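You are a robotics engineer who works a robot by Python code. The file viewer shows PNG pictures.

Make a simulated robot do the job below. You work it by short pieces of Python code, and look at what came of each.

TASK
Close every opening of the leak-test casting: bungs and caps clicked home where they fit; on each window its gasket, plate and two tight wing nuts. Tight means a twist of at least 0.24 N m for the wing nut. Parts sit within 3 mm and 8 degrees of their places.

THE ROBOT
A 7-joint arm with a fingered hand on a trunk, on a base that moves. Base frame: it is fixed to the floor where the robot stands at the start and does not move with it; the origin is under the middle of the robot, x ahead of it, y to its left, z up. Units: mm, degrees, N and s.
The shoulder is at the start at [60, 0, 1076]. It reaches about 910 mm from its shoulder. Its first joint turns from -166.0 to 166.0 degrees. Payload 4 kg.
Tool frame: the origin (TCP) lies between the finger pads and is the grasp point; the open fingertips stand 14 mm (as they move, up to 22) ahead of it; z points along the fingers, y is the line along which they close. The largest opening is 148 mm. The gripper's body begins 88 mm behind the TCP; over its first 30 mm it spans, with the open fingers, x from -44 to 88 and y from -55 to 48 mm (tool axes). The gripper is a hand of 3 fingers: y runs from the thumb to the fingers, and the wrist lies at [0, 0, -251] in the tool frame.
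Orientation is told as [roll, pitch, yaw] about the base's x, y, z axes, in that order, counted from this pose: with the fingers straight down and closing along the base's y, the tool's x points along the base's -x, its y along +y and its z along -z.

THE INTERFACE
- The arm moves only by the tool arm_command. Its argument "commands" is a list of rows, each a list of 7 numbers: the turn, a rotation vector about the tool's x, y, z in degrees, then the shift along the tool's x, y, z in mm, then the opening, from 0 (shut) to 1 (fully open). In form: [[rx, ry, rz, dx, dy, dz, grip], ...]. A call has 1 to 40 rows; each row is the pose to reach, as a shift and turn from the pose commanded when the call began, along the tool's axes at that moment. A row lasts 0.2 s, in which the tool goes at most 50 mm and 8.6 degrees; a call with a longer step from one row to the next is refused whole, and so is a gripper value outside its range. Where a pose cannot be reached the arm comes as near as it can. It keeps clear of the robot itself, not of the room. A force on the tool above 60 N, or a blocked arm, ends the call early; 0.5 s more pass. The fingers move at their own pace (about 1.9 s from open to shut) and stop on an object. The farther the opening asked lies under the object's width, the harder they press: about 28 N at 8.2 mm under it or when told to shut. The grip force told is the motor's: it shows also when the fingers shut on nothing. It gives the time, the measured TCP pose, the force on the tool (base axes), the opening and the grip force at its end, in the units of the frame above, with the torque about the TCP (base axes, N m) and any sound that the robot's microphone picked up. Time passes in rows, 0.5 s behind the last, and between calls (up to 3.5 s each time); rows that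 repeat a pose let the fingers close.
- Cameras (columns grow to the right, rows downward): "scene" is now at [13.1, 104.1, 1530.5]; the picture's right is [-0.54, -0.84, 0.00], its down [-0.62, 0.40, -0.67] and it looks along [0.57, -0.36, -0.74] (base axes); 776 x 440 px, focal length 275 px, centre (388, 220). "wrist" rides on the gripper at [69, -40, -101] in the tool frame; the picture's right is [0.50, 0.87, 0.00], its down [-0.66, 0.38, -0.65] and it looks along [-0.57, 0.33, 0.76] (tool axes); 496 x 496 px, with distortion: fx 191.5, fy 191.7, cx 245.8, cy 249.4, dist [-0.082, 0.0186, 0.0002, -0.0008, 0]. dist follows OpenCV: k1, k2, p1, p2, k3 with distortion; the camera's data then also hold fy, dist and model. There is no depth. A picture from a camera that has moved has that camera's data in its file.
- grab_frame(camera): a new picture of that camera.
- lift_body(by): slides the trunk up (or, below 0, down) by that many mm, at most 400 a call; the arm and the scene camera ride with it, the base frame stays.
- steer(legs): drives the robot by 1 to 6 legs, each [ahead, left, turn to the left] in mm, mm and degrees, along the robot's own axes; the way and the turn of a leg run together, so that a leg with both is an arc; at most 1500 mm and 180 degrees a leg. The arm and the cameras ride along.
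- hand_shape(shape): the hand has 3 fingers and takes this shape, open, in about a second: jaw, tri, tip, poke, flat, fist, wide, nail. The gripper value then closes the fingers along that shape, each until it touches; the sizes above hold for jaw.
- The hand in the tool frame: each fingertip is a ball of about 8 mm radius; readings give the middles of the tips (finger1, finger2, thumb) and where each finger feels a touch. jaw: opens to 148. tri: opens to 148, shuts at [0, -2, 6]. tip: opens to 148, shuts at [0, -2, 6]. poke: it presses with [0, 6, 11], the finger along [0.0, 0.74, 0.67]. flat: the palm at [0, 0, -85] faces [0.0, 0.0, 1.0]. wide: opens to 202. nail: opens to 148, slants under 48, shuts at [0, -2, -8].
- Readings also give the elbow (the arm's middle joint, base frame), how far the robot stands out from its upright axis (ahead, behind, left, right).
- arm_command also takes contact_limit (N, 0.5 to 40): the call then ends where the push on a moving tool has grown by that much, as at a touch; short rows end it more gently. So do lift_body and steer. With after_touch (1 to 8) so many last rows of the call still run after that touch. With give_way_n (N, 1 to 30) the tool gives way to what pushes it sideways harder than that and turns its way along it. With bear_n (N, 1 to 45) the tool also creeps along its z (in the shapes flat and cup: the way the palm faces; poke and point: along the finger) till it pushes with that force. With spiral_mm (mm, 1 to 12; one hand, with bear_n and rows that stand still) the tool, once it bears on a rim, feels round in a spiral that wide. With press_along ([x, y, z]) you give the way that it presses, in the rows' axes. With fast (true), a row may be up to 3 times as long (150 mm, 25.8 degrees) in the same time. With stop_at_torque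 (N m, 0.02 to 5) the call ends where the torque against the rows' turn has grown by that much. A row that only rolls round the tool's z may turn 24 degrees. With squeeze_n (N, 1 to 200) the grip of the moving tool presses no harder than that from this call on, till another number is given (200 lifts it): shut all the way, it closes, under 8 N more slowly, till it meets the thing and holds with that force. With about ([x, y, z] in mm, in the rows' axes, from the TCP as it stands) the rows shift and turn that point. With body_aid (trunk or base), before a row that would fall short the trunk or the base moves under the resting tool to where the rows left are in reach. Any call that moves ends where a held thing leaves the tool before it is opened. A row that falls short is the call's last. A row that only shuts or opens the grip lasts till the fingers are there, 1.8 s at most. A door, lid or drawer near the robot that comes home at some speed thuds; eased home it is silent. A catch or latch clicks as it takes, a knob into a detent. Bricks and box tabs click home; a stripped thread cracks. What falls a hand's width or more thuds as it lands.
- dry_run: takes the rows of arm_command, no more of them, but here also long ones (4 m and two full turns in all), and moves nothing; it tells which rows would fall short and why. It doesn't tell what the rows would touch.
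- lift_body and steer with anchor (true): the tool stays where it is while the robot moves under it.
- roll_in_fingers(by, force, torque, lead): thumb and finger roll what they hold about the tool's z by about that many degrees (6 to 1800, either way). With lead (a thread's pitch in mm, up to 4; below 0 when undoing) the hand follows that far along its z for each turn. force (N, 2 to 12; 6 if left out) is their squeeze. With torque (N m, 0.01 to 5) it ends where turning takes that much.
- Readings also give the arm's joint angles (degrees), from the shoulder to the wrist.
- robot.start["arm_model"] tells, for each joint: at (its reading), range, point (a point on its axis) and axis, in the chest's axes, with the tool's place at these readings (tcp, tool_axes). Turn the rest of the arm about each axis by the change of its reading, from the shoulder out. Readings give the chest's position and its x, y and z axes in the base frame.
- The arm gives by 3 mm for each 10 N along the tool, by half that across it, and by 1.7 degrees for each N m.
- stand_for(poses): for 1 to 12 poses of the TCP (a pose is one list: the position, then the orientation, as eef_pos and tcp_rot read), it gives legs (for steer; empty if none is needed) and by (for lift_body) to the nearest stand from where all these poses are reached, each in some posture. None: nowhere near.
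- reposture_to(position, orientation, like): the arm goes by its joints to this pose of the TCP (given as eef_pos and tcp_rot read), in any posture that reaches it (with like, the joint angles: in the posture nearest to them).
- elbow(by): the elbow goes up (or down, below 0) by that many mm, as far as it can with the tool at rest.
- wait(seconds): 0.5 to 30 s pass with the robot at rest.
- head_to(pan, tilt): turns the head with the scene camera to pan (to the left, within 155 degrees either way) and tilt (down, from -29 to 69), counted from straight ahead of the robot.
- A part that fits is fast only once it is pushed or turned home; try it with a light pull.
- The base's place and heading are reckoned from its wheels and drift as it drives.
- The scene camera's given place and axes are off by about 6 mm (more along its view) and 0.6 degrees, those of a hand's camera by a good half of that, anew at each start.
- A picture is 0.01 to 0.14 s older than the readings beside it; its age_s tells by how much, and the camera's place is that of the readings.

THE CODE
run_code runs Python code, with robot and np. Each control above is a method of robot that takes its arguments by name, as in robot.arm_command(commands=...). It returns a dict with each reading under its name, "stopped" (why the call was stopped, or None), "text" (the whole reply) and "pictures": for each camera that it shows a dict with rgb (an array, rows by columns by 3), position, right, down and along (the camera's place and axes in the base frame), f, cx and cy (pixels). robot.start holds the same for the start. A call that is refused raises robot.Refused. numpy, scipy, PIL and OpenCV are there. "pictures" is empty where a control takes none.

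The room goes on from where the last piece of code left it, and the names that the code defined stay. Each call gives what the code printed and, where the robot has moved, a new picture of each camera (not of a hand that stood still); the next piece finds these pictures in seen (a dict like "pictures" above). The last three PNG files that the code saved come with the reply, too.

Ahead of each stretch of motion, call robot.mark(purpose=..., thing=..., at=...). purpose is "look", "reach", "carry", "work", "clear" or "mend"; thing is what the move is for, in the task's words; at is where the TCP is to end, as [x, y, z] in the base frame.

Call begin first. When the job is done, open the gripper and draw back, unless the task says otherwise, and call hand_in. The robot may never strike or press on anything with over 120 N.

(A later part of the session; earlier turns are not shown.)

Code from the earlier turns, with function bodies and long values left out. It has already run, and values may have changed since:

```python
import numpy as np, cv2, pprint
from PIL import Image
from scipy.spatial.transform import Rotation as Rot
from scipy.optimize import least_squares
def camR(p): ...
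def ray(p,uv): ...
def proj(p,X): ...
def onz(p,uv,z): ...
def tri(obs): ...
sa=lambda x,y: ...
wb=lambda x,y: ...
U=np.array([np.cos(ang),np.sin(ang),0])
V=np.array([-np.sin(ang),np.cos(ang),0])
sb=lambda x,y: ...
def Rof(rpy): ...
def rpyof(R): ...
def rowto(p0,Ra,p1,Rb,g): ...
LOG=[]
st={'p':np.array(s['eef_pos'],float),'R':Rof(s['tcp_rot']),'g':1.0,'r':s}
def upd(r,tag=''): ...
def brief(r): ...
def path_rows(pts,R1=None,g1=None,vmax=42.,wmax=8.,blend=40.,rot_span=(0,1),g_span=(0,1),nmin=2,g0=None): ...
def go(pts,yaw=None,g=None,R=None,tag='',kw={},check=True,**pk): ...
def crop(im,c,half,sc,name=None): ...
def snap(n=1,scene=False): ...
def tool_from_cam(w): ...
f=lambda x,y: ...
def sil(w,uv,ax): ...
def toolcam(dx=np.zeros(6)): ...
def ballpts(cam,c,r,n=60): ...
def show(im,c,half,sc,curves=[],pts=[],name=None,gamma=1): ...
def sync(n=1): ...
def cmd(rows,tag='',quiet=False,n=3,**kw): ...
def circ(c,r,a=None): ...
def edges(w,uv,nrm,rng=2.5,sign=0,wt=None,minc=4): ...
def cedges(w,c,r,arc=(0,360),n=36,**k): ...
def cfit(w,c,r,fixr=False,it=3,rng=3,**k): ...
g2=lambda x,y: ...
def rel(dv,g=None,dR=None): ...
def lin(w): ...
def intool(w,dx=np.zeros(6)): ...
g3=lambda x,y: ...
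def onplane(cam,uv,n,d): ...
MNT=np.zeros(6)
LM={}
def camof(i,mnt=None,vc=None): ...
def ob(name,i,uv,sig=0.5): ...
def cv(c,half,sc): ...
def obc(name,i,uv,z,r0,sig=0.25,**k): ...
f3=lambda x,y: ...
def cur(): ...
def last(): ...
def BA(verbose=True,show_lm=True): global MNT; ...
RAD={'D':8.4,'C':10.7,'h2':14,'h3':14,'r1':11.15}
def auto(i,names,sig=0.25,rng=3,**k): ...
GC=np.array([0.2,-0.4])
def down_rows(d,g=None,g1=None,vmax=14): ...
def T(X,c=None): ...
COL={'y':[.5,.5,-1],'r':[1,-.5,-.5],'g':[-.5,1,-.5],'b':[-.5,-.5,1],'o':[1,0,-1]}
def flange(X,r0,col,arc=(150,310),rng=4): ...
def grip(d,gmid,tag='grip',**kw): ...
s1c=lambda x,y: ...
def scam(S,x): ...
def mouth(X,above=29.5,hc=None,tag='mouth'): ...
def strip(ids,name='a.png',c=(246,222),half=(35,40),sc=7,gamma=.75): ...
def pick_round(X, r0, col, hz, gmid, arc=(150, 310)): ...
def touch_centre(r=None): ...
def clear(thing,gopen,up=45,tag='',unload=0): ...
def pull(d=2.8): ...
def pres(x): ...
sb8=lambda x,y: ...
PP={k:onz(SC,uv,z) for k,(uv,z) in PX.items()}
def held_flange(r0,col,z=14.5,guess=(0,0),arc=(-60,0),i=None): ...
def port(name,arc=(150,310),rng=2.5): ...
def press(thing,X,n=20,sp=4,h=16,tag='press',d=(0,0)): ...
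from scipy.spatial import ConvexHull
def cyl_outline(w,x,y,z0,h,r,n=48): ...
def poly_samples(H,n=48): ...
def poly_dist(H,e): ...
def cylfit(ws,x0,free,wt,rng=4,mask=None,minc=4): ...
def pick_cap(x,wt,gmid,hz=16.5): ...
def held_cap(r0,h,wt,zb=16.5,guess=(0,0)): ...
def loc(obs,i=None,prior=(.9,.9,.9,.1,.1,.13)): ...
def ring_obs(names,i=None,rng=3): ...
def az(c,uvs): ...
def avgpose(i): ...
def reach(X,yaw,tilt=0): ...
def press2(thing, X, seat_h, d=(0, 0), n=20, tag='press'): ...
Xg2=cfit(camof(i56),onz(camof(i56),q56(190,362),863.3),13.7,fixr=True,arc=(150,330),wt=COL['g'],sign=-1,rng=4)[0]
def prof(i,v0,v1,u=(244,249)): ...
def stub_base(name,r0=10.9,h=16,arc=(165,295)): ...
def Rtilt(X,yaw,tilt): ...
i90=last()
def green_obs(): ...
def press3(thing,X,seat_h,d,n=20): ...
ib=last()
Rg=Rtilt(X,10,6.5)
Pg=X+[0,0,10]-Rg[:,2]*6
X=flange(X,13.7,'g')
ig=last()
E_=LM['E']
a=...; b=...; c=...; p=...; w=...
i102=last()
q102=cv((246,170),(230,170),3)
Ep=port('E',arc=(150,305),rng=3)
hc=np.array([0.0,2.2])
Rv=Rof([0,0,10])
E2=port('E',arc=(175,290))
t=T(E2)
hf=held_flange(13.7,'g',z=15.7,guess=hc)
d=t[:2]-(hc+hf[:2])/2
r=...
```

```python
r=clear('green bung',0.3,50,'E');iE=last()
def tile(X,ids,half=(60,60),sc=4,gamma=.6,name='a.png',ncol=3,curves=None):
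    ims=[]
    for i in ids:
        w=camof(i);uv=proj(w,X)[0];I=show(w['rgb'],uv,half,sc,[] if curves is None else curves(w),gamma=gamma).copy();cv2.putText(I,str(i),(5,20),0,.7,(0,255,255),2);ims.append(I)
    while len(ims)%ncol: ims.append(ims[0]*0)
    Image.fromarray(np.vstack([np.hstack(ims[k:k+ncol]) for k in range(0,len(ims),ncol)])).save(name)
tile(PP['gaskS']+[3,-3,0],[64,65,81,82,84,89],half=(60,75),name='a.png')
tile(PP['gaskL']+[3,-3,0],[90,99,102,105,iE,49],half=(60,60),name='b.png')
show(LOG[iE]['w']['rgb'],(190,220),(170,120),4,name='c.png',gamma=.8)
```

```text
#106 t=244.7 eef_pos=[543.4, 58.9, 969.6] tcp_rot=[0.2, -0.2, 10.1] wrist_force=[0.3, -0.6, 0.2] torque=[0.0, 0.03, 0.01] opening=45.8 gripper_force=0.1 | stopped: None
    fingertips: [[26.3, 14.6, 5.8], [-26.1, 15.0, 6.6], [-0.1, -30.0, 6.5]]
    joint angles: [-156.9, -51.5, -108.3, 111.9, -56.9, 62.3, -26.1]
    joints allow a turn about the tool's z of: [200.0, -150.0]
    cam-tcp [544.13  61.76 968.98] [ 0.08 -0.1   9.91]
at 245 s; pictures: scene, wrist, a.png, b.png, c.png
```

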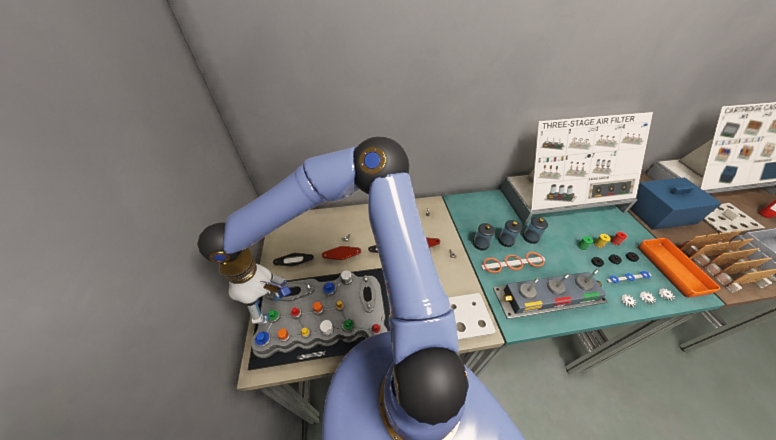

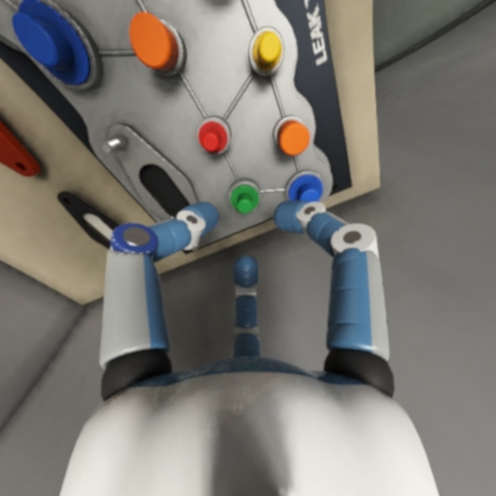

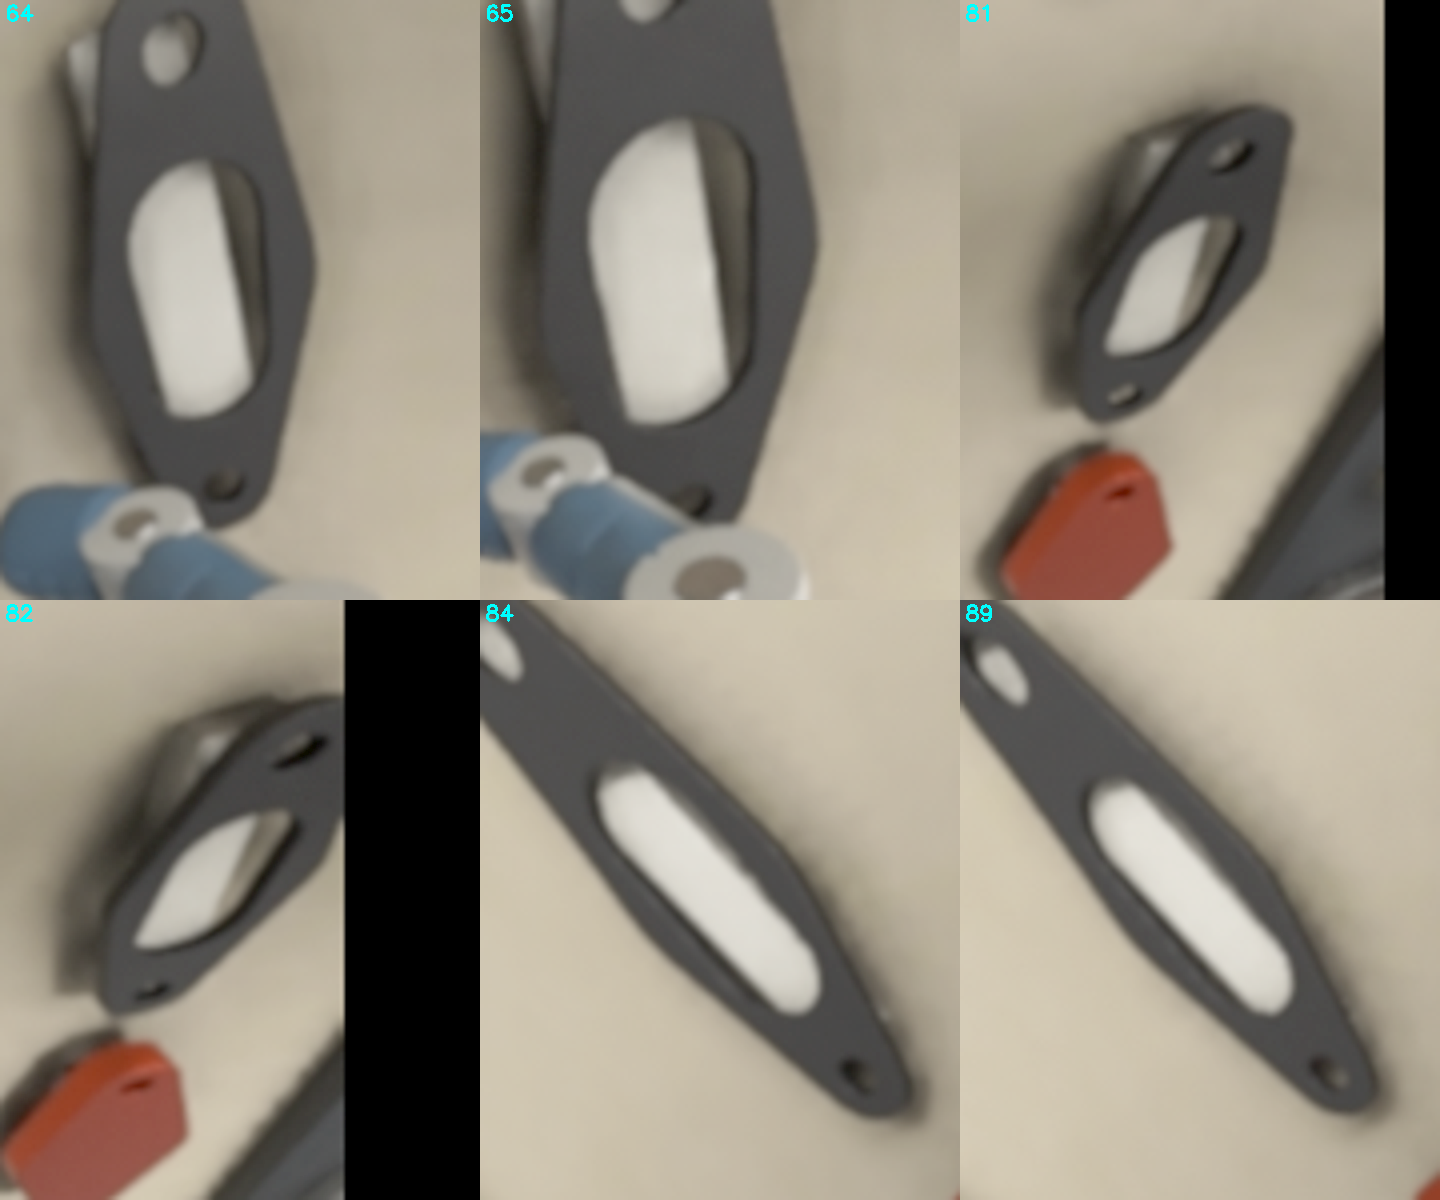

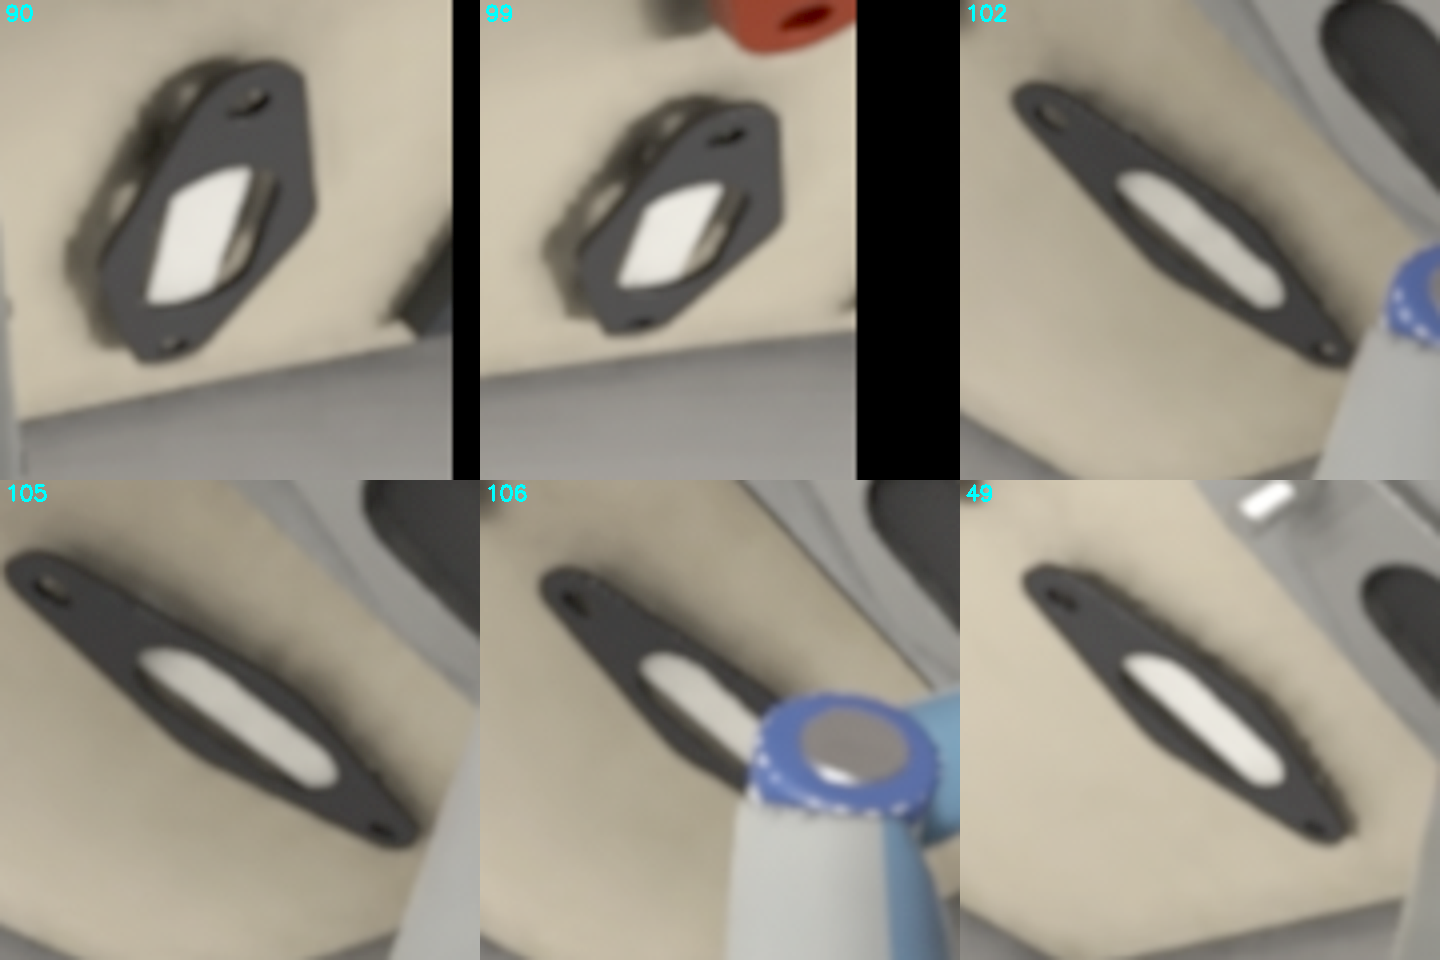

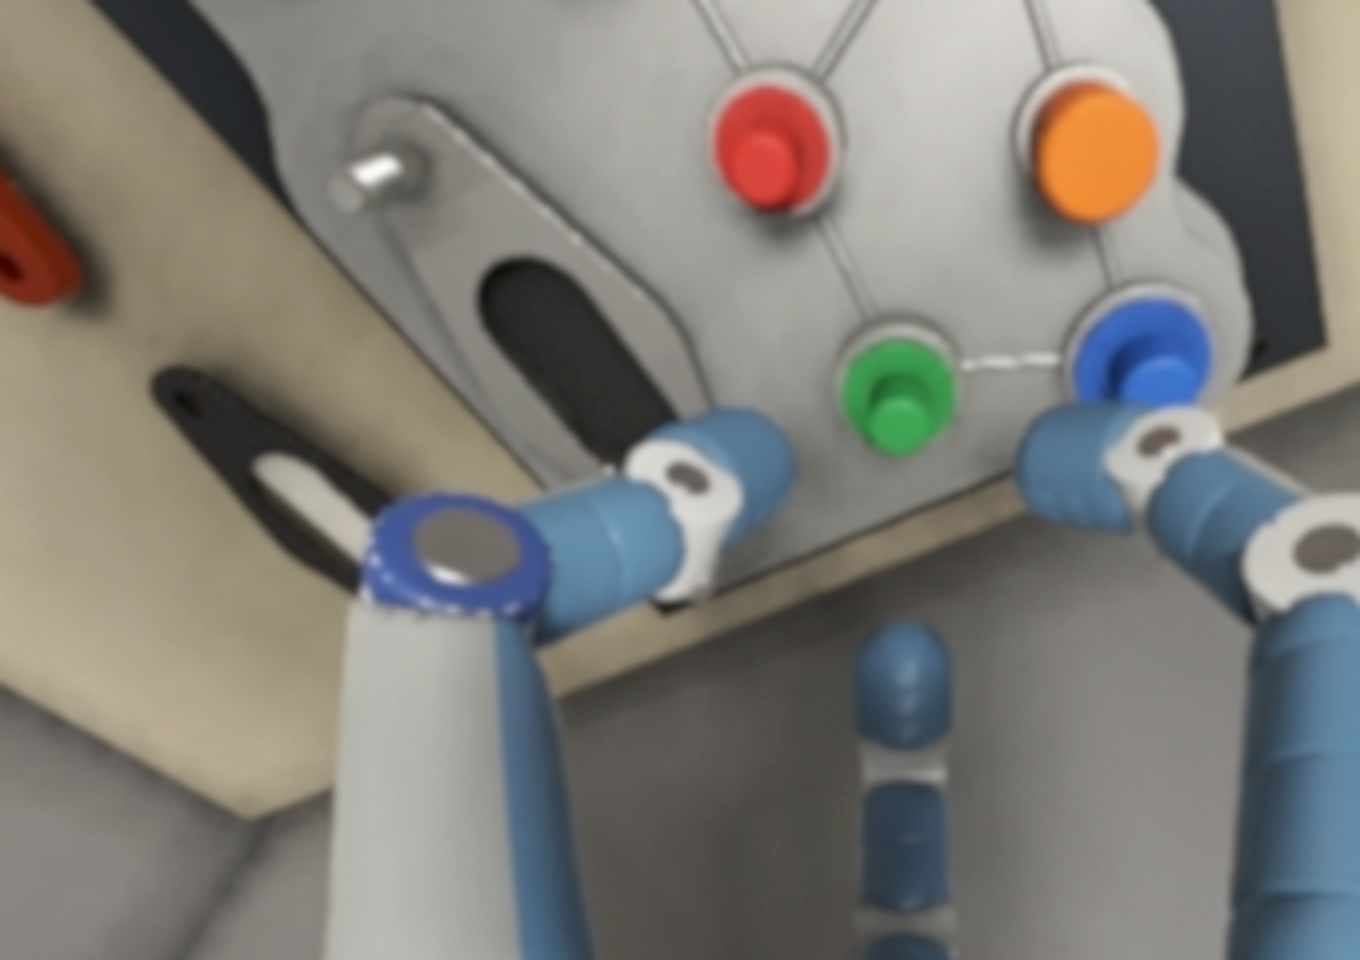

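```python
def flange2d(L,re,w,ra=12.):
    a=np.linspace(0,2*np.pi,48,endpoint=False);C=np.c_[np.cos(a),np.sin(a)]
    P=np.vstack([C*re+[L,0],C*re-[L,0],C*ra+[0,w-ra],C*ra-[0,w-ra]]);return P[ConvexHull(P).vertices]
def fl3d(x,dz=0,P=None):
    cx,cy,yaw,z,t,L,re,w=x[:8];P=flange2d(L,re,w) if P is None else P;a=np.radians(yaw);Rz=np.array([[np.cos(a),-np.sin(a)],[np.sin(a),np.cos(a)]])
    return np.c_[P@Rz.T+[cx,cy],np.full(len(P),z+dz)]
def fl_outline(w,x):
    uv=np.vstack([proj(w,fl3d(x)),proj(w,fl3d(x,-x[4]))]);return uv[ConvexHull(uv).vertices]
def holes(x): return fl3d(x,0,np.array([[x[5],0],[-x[5],0]]))
def handmask(i):
    im=LOG[i]['w']['rgb'].astype(float);m=np.zeros(im.shape[:2],np.uint8)
    blue=(im[...,2]>im[...,0]*1.25+4)&(im[...,2]>im[...,1]*1.05)&(im[...,1]>im[...,0]*1.08);blue[:185]=False;blue[:,:95]=False;blue[:,400:]=False
    m[blue]=1;m=cv2.dilate(m,np.ones((7,7),np.uint8))
    for poly in ([(98,235),(150,220),(180,250),(176,370),(96,400)],[(315,235),(375,220),(396,400),(318,370)],[(172,205),(225,205),(225,262),(172,262)],[(272,200),(325,200),(325,250),(272,250)],[(230,250),(262,250),(262,370),(230,370)],[(60,496),(100,390),(246,352),(400,390),(440,496)]): cv2.fillPoly(m,[np.array(poly,np.int32)],1)
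    return m>0
def flfit(ws,x0,free,wt,sign,masks=None,rngs=(8,5,3,1.5,1.5),minc=4,n=70,verbose=True):
    x=np.array(x0,float)
    for rng in rngs:
        E=[]
        for k,w in enumerate(ws):
            P,N=poly_samples(fl_outline(w,x),n);ok=(P.min(1)>4)&(P.max(1)<491);P,N=P[ok],N[ok]
            if masks is not None: ok=~masks[k][np.round(P[:,1]).astype(int),np.round(P[:,0]).astype(int)];P,N=P[ok],N[ok]
            E.append(edges(w,P,N,rng=rng,sign=sign,wt=wt,minc=minc)[0] if len(P) else np.zeros((0,2)))
        def rs(y):
            xx=x.copy();xx[free]=y;return np.concatenate([poly_dist(fl_outline(w,xx),e) for w,e in zip(ws,E) if len(e)])
        q=least_squares(rs,x[free],loss='soft_l1',f_scale=.3,diff_step=None,max_nfev=15);x[free]=q.x
    if verbose: print('fl',x,len(q.fun),round(np.median(np.abs(q.fun)),2))
    return x
def flcurves(x):
    def f_(w):
        H=fl_outline(w,x);return [np.vstack([H,H[:1]])]+[proj(w,circ(h,4.5)) for h in holes(x)]
    return f_
# first guesses from the holes
def two(ids_uv): return tri([(camof(i),uv) for i,uv in ids_uv])
def tq(X,i,half,sc,x,y):
    uv=proj(camof(i),X)[0];return cv((int(round(uv[0])),int(round(uv[1]))),half,sc)(x,y)
Xs=PP['gaskS']+[3,-3,0];Xl=PP['gaskL']+[3,-3,0]
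h1=two([(64,tq(Xs,64,(60,75),4,173,50)),(81,tq(Xs,81,(60,75),4,1232-960,157)),(89,tq(Xs,89,(60,75),4,1000-960,672-600))]);h2=two([(64,tq(Xs,64,(60,75),4,224,483)),(81,tq(Xs,81,(60,75),4,1125-960,394)),(89,tq(Xs,89,(60,75),4,1328-960,1073-600))]);print(h1,h2)
k1=two([(90,tq(Xl,90,(60,60),4,249,103)),(102,tq(Xl,102,(60,60),4,1050-960,116))]);k2=two([(90,tq(Xl,90,(60,60),4,175,346)),(102,tq(Xl,102,(60,60),4,1328-960,349))]);print(k1,k2)
def init_from(a,b,t,re,w):
    m=(a+b)/2;d=b-a;return [m[0],m[1],np.degrees(np.arctan2(d[1],d[0])),m[2],t,np.linalg.norm(d[:2])/2,re,w]
ids=[64,65,81,84,89,88];xgS=flfit([lin(camof(i)) for i in ids],init_from(h1[0],h2[0],3,11,22),list(range(8)),None,1,[handmask(i) for i in ids],rngs=(4,3,2,1.5))
tile(Xs,ids,half=(75,80),sc=3,name='a.png',curves=flcurves(xgS))
ids=[90,99,102,105,49,54];xgL=flfit([lin(camof(i)) for i in ids],init_from(k1[0],k2[0],3,11,24),list(range(8)),None,1,[handmask(i) for i in ids],rngs=(4,3,2,1.5))
tile(Xl,ids,half=(60,60),name='b.png',curves=flcurves(xgL))
```

```text
(array([ 583.9 , -365.38,  861.21]), [1.17, 1.47, 1.19]) (array([ 625.03, -292.75,  861.36]), [0.29, 0.7, 0.55])
(array([ 704.44, -103.13,  862.1 ]), [0.36, 0.27]) (array([748.39,  -0.54, 861.65]), [0.47, 0.4])
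fl [ 604.32 -329.6    60.55  862.17    3.51   42.42   11.94   22.23] 241 0.29
fl [728.83 -50.2   67.28 861.25   8.3   54.13  13.35  28.6 ] 241 0.34
at 245 s; pictures: a.png, b.png
```

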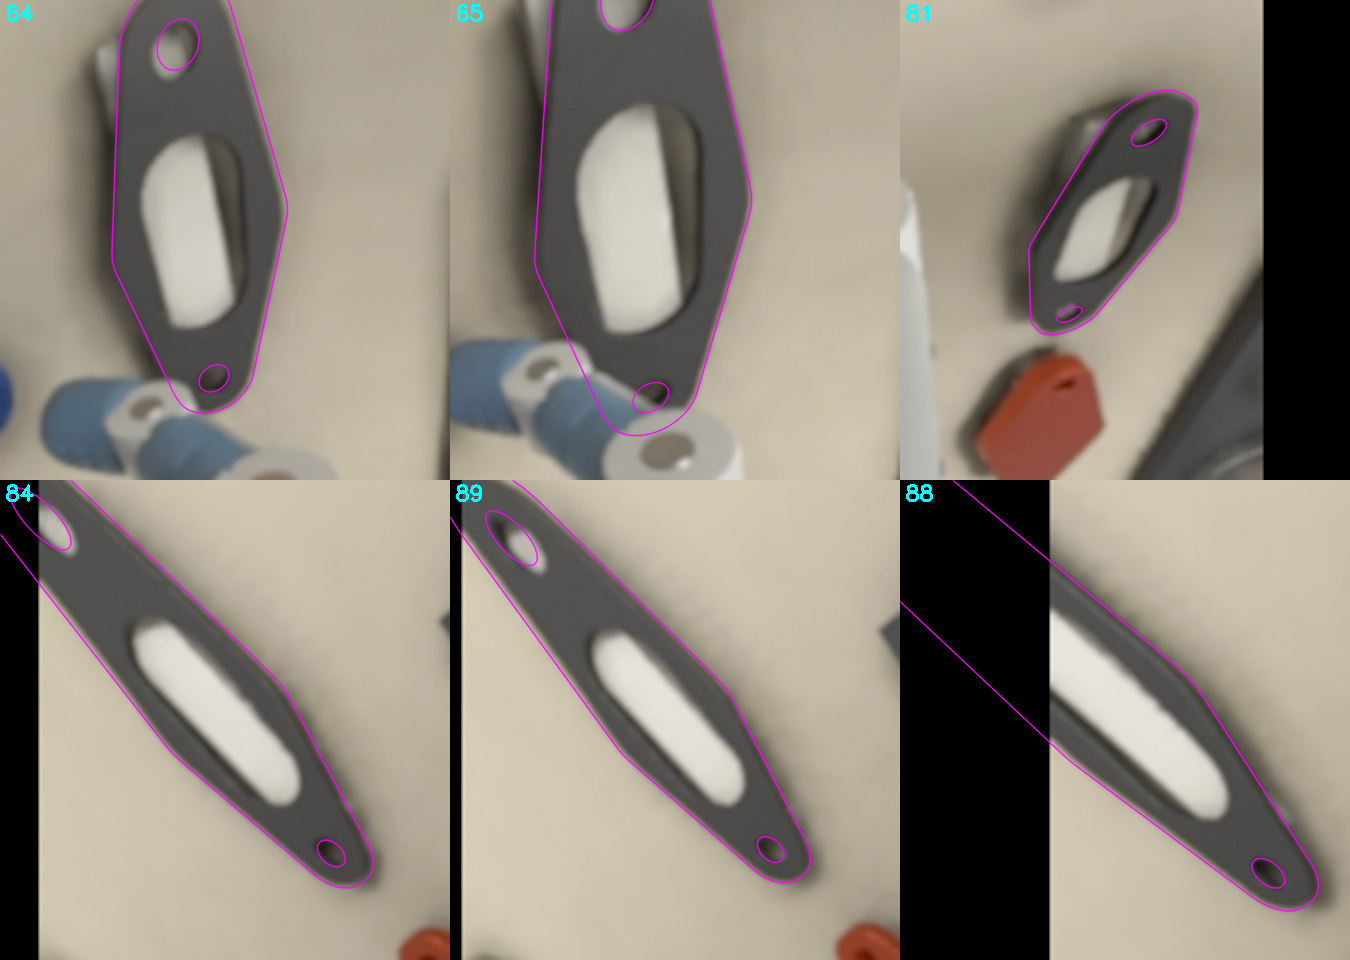

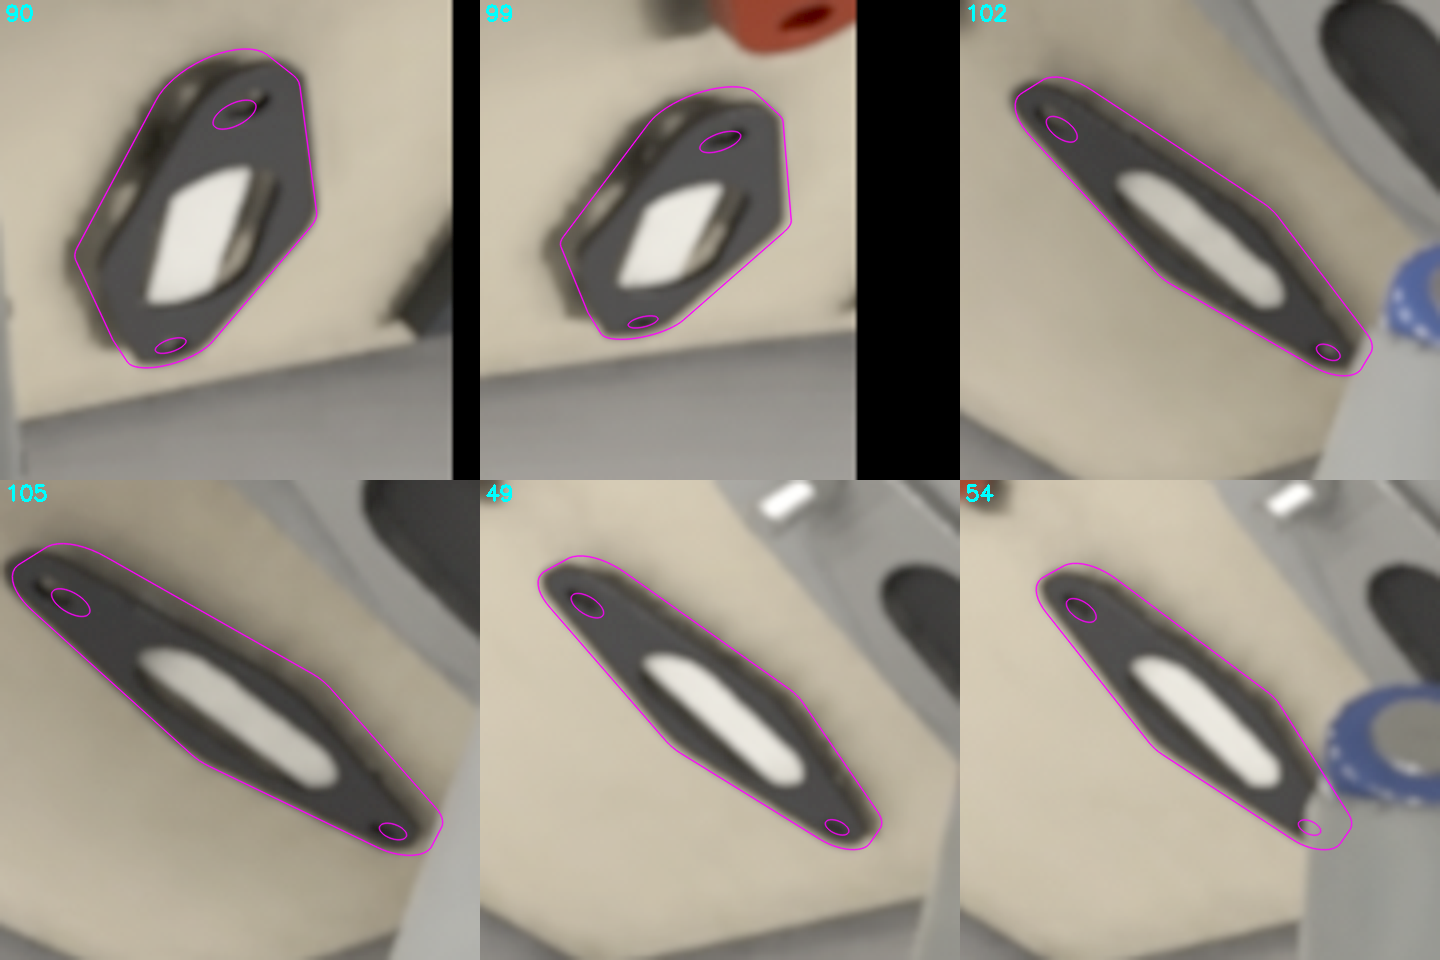

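```python
import inspect
try:
    BA(show_lm=['s1','s2','s3','s4','winS'])
except Exception as e:
    print('ERR',e)
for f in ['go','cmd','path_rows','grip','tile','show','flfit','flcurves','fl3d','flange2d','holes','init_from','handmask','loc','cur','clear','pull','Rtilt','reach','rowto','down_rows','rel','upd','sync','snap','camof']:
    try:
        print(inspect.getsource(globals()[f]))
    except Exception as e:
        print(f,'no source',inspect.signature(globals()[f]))
```

```text
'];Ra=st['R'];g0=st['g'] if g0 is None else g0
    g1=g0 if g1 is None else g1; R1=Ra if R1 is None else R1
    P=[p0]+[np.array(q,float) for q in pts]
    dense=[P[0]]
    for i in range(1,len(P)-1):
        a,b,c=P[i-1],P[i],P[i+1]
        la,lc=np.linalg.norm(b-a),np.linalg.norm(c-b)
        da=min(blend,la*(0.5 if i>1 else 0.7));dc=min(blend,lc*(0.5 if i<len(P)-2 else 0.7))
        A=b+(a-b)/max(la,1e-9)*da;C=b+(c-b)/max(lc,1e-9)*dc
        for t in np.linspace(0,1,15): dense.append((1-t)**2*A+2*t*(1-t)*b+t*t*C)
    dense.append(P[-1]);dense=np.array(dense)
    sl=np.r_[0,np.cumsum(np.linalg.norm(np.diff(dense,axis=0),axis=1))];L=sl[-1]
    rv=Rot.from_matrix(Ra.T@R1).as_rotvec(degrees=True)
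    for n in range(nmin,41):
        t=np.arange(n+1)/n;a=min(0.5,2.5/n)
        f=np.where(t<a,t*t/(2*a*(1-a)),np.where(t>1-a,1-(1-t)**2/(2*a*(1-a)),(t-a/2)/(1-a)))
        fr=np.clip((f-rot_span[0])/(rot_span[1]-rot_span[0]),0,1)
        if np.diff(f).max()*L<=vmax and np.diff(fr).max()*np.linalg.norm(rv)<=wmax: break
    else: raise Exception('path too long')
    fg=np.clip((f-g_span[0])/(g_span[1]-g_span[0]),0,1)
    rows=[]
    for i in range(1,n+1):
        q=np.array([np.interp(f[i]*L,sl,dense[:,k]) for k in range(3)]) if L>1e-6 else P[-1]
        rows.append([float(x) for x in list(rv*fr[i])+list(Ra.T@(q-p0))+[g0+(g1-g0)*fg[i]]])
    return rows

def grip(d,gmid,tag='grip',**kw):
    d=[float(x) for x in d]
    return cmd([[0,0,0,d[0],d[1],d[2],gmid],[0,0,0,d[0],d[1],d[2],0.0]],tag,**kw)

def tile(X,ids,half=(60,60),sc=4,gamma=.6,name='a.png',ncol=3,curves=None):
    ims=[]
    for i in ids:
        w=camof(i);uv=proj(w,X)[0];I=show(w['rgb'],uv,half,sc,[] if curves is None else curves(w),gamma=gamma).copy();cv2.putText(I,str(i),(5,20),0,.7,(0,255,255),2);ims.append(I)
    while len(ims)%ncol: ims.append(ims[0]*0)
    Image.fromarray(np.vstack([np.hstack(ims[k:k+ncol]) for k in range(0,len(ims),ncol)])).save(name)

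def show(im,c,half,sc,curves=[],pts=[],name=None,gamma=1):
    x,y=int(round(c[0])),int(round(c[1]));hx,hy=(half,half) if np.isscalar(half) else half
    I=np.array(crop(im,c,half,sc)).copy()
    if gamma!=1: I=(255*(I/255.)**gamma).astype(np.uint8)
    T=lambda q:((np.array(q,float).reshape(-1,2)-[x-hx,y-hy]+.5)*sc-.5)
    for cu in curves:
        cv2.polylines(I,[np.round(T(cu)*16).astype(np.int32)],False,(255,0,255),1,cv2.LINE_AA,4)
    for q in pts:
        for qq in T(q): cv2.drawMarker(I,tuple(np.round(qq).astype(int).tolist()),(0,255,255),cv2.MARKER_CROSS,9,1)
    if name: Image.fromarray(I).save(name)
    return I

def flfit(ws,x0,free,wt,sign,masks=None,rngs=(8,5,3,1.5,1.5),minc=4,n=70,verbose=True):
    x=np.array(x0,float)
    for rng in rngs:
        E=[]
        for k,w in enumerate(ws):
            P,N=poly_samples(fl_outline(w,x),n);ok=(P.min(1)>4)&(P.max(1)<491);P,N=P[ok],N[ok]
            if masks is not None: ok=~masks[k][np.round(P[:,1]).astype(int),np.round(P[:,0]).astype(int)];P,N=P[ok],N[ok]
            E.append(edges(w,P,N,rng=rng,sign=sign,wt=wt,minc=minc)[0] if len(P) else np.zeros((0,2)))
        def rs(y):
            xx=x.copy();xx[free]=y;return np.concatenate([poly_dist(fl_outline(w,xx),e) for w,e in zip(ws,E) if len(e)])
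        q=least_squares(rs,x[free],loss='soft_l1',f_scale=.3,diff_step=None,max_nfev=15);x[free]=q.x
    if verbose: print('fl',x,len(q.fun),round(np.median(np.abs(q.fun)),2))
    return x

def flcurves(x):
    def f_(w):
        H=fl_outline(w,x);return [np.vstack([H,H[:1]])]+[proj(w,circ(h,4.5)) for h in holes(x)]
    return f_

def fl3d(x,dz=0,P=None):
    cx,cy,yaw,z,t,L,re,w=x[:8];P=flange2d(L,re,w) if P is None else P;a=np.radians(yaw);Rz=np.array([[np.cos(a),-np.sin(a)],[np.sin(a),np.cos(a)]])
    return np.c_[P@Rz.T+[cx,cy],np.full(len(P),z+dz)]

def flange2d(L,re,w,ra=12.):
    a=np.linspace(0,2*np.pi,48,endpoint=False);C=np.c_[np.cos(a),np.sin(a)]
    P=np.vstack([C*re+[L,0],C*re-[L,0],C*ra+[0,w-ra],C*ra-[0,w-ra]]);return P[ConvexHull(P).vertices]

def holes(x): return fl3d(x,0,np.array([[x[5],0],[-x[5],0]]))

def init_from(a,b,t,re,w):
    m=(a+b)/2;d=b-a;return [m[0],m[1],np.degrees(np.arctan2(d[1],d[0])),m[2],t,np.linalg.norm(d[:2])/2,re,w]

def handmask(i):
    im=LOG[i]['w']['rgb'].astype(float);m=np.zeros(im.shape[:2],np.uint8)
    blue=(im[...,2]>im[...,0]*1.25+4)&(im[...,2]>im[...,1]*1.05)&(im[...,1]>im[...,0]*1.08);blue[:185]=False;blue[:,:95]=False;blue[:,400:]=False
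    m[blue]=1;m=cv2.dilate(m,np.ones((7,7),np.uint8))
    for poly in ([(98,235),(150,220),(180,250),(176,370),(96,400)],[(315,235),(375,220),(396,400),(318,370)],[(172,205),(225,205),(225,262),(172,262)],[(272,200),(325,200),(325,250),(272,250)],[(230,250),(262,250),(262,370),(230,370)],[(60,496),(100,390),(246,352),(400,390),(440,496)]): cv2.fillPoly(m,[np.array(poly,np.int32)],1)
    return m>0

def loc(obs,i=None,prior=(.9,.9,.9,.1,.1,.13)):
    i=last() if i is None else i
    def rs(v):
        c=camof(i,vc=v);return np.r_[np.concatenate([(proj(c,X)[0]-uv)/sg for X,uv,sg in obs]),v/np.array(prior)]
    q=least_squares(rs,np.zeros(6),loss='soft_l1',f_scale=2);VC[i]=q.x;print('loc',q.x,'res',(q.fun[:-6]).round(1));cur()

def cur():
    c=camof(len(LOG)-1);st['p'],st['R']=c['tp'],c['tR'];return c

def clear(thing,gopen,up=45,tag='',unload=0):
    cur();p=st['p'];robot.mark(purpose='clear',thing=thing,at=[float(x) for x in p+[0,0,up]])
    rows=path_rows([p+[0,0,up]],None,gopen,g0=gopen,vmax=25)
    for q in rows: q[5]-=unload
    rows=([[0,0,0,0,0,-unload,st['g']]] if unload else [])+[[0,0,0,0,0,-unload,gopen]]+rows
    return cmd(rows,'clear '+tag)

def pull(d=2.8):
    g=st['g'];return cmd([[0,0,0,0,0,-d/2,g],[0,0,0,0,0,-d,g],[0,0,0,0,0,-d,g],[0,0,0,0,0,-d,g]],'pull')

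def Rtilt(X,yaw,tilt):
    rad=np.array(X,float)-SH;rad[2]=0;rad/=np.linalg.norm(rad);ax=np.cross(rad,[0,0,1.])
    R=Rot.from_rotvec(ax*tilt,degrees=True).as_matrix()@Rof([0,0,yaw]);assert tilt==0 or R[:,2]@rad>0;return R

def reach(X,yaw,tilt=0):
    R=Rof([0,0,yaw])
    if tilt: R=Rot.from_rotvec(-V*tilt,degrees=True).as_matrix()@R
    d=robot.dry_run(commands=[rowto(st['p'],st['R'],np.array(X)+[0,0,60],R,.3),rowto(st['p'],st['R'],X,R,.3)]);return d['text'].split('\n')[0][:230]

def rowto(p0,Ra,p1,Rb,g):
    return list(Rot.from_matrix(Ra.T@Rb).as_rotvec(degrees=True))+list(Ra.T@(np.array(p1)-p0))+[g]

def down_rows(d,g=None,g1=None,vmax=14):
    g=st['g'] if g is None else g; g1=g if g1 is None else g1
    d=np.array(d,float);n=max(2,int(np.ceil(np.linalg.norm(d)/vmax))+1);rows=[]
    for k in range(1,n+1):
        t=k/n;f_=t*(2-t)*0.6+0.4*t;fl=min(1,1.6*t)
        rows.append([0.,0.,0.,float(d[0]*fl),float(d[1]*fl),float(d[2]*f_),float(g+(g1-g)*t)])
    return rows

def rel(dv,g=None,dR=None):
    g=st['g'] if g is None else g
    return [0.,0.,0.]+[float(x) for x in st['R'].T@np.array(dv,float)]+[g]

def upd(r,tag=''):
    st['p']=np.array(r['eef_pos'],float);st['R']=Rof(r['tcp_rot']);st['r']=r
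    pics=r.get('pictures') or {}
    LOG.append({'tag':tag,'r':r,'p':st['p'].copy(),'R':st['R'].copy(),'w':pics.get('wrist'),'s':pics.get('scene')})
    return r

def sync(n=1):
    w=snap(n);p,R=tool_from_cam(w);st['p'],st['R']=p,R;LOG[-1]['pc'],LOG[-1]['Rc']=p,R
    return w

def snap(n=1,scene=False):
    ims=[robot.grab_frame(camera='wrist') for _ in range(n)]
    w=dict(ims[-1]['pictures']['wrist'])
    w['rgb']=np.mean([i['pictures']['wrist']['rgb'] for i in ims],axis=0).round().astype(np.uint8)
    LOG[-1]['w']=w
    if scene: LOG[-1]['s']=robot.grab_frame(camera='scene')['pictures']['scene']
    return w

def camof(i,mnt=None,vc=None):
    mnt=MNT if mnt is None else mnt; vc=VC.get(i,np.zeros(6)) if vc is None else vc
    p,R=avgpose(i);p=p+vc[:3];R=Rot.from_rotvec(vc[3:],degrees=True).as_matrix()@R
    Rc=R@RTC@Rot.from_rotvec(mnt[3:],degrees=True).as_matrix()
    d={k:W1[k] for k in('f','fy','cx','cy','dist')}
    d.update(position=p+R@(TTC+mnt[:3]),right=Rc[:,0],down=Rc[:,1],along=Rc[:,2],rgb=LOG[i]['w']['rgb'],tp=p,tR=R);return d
at 245 s; pictures: none, as the robot has not moved
```

```python
for k in ['s1','s2','s3','s4','winS']: print(k,np.round(LM[k],1))
print([k for k in LM])
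sc=robot.grab_frame(camera='scene')['pictures']['scene']
Image.fromarray(cv2.resize(sc['rgb'],None,fx=2,fy=2,interpolation=cv2.INTER_CUBIC)).save('a.png')
Image.fromarray(cv2.resize(LOG[-1]['w']['rgb'],None,fx=2,fy=2,interpolation=cv2.INTER_CUBIC)).save('b.png')
```

```text
s1 [617.   46.8 922.5]
s2 [571.3 -54.8 922.9]
s3 [ 506.3 -206.1  923.2]
s4 [ 429.4 -172.4  922.6]
winS [ 467.1 -189.7  897.7]
['A', 'B', 'C', 'D', 'E', 'F', 'G', 'H', 'h2', 'h3', 'mc1', 'mc2', 'r1', 'winS', 'd', 's3', 's4', 'h4', 's2', 'a', 'c', 'h1', 'mc3', 'b', 's1']
at 245 s; pictures: a.png, b.png
```

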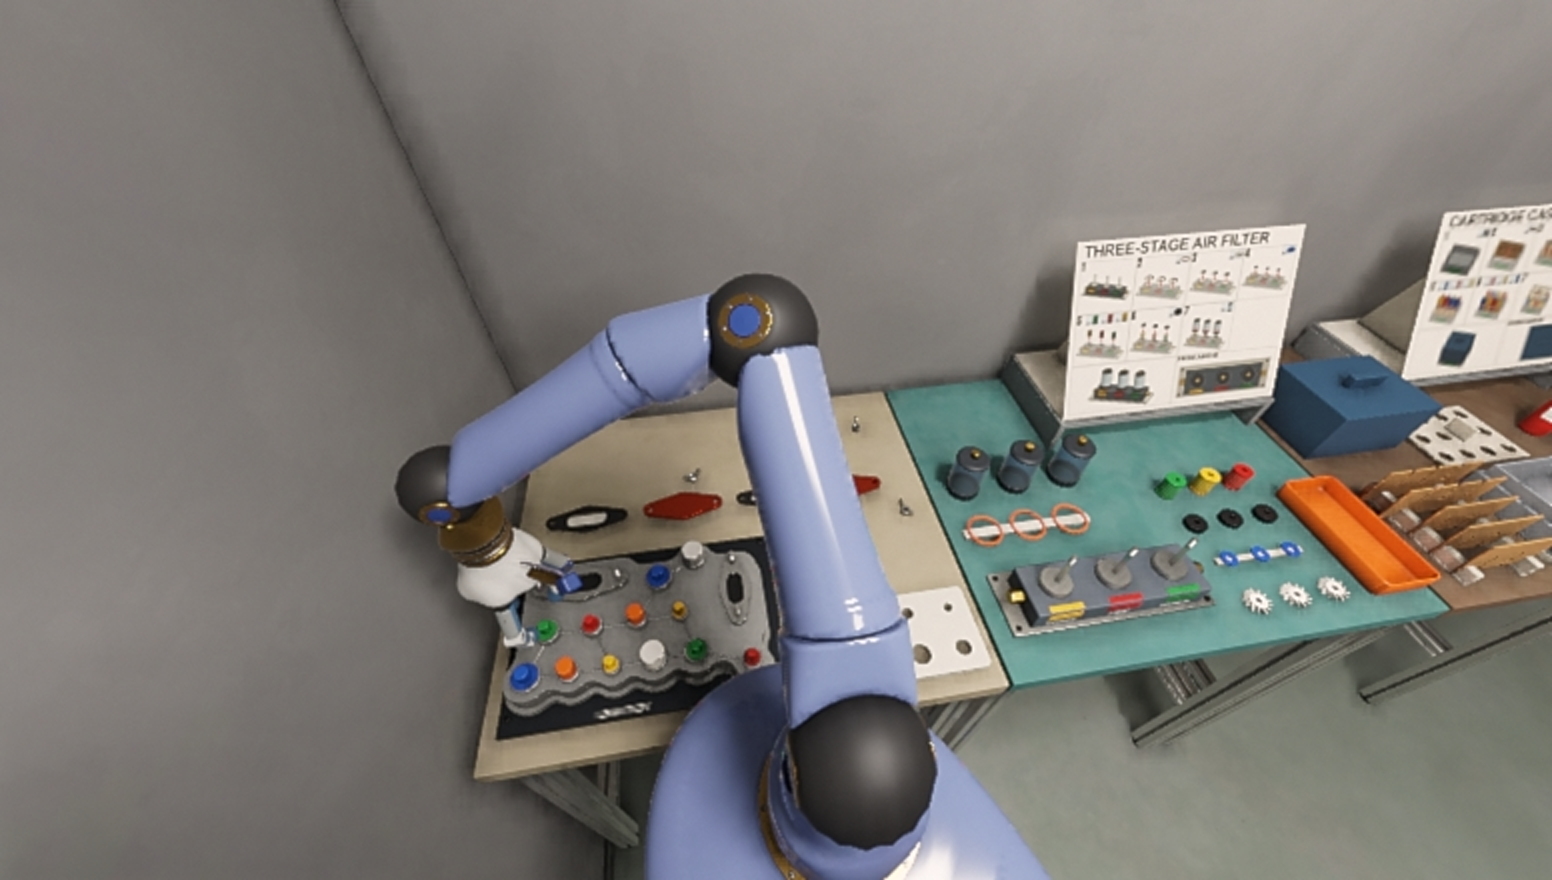

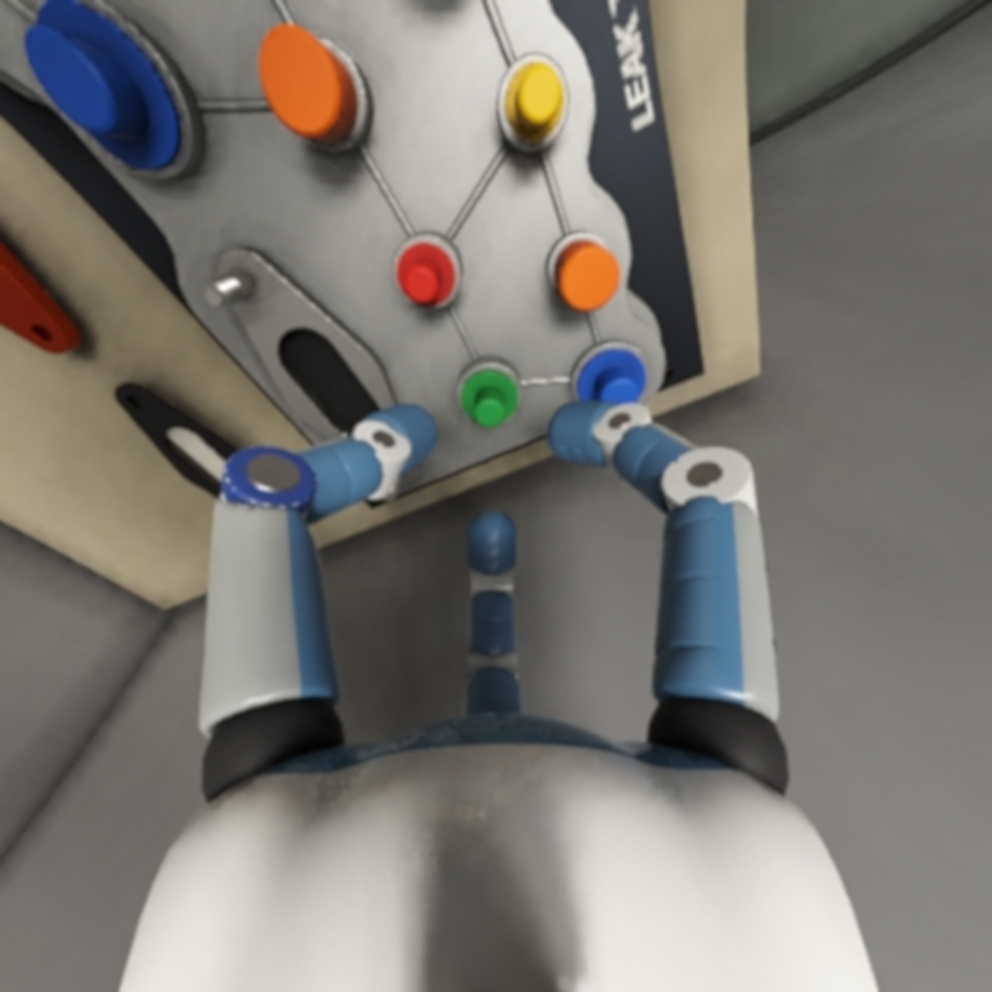

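```python
for k in LM: print(k,np.round(LM[k],1),'uv',np.round([LM[k][:2]@U[:2],LM[k][:2]@V[:2]],1),RAD.get(k))
r=LOG[-1]['r'];print(r.keys());print(r['text'])
print(xgL,xgS)
print({k:np.round(v,1) for k,v in PP.items() if k[0] in 'pn' or k[:2] in('gL','gS')})
tile(np.array([726.4,-51.8,862]),[55,56,57,67,84,88,89,90,93],half=(70,55),sc=4)
```

```text
A [504.1 100.2 895.5] uv [423.4 291.4] 13.6
B [456.3   1.  901.8] uv [418.7 181.4] None
C [ 416.5 -101.5  897.5] uv [422.6  71.5] 10.7
D [ 367.6 -158.8  897.8] uv [400.4  -0.4] 8.4
E [547.4  57.8 900.5] uv [479.8 269.6] 10.7
F [521.1   3.6 903.2] uv [477.2 209.4] None
G [ 477.9 -106.4  895.9] uv [481.   91.3] None
H [ 542.5 -103.9  899.1] uv [539.3 119.1] 13.6
h2 [ 338.8 -331.7  864.6] uv [ 442.4 -170.7] 14
h3 [ 259.2 -364.7  864.5] uv [ 382.3 -232.5] 14
mc1 [ 316.1 -189.6  853.3] uv [365.3 -49.1] None
mc2 [ 540.1 -285.2  859.9] uv [608.9 -48.3] None
r1 [ 283.8 -307.9  867.3] uv [ 382.4 -170.5] 11.15
winS [ 467.1 -189.7  897.7] uv [504.   10.6] None
d [ 545.3 -162.3  913.5] uv [565.   66.6] 8.3
s3 [ 506.3 -206.1  923.2] uv [546.5  10.9] None
s4 [ 429.4 -172.4  922.6] uv [462.6  11.5] None
h4 [ 234.6 -421.5  865. ] uv [ 382.2 -294.3] None
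s2 [571.3 -54.8 922.9] uv [546.4 175.7] None
a [480.1  50.2 912.7] uv [421.1 236. ] None
c [499.  -52.3 917.7] uv [479.  149.3] 4.4
h1 [ 363.4 -274.3  864.4] uv [ 442.3 -108.2] None
mc3 [467.6 159.3 858.5] uv [366.4 331.3] None
b [438.8 -50.1 910.4] uv [422.8 127.6] 8.45
s1 [617.   46.8 922.5] uv [548.2 287. ] None
dict_keys(['stopped', 'text', 't', 'eef_pos', 'tcp_rot', 'wrist_force', 'torque', 'opening', 'gripper_force', 'shape', 'fingertips', 'joint angles', 'elbow', "joints allow a turn about the tool's z of", 'trunk travel left (down, up)', 'robot x, y, heading', 'stands out', 'chest position', 'chest axes', 'head pan, tilt', 'pictures'])
t: 244.7
eef_pos: [543.4, 58.9, 969.6]
tcp_rot: [0.2, -0.2, 10.1]
wrist_force: [0.3, -0.6, 0.2]
torque: [0.0, 0.03, 0.01]
opening: 45.8
gripper_force: 0.1
shape: jaw
fingertips: [[26.3, 14.6, 5.8], [-26.1, 15.0, 6.6], [-0.1, -30.0, 6.5]]
joint angles: [-156.9, -51.5, -108.3, 111.9, -56.9, 62.3, -26.1]
elbow: [430.3, -219.1, 1348.4]
joints allow a turn about the tool's z of: [200.0, -150.0]
trunk travel left (down, up): [-586.0, 4.0]
robot x, y, heading: [110.3, -141.5, -0.1]
stands out: [493.0, 353.0, 310.0, 310.0]
chest position: [109.2, -142.5, 1151.5]
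chest axes: [[1.0, -0.0028, -0.0002], [0.0028, 1.0, -0.0001], [0.0002, 0.0001, 1.0]]
head pan, tilt: [-32.7, 47.8]
[728.83 -50.2   67.28 861.25   8.3   54.13  13.35  28.6 ] [ 604.32 -329.6    60.55  862.17    3.51   42.42   11.94   22.23]
{'n2': array([ 763.7, -378.9,  857. ]), 'n3': array([ 656. , -560.2,  857. ]), 'n1': array([ 712. , -237.9,  857. ]), 'plL': array([ 657.2, -195.3,  867. ]), 'plS': array([ 540.1, -457.1,  867. ]), 'n4': array([ 456.2, -513.7,  857. ])}
at 245 s; pictures: a.png
```

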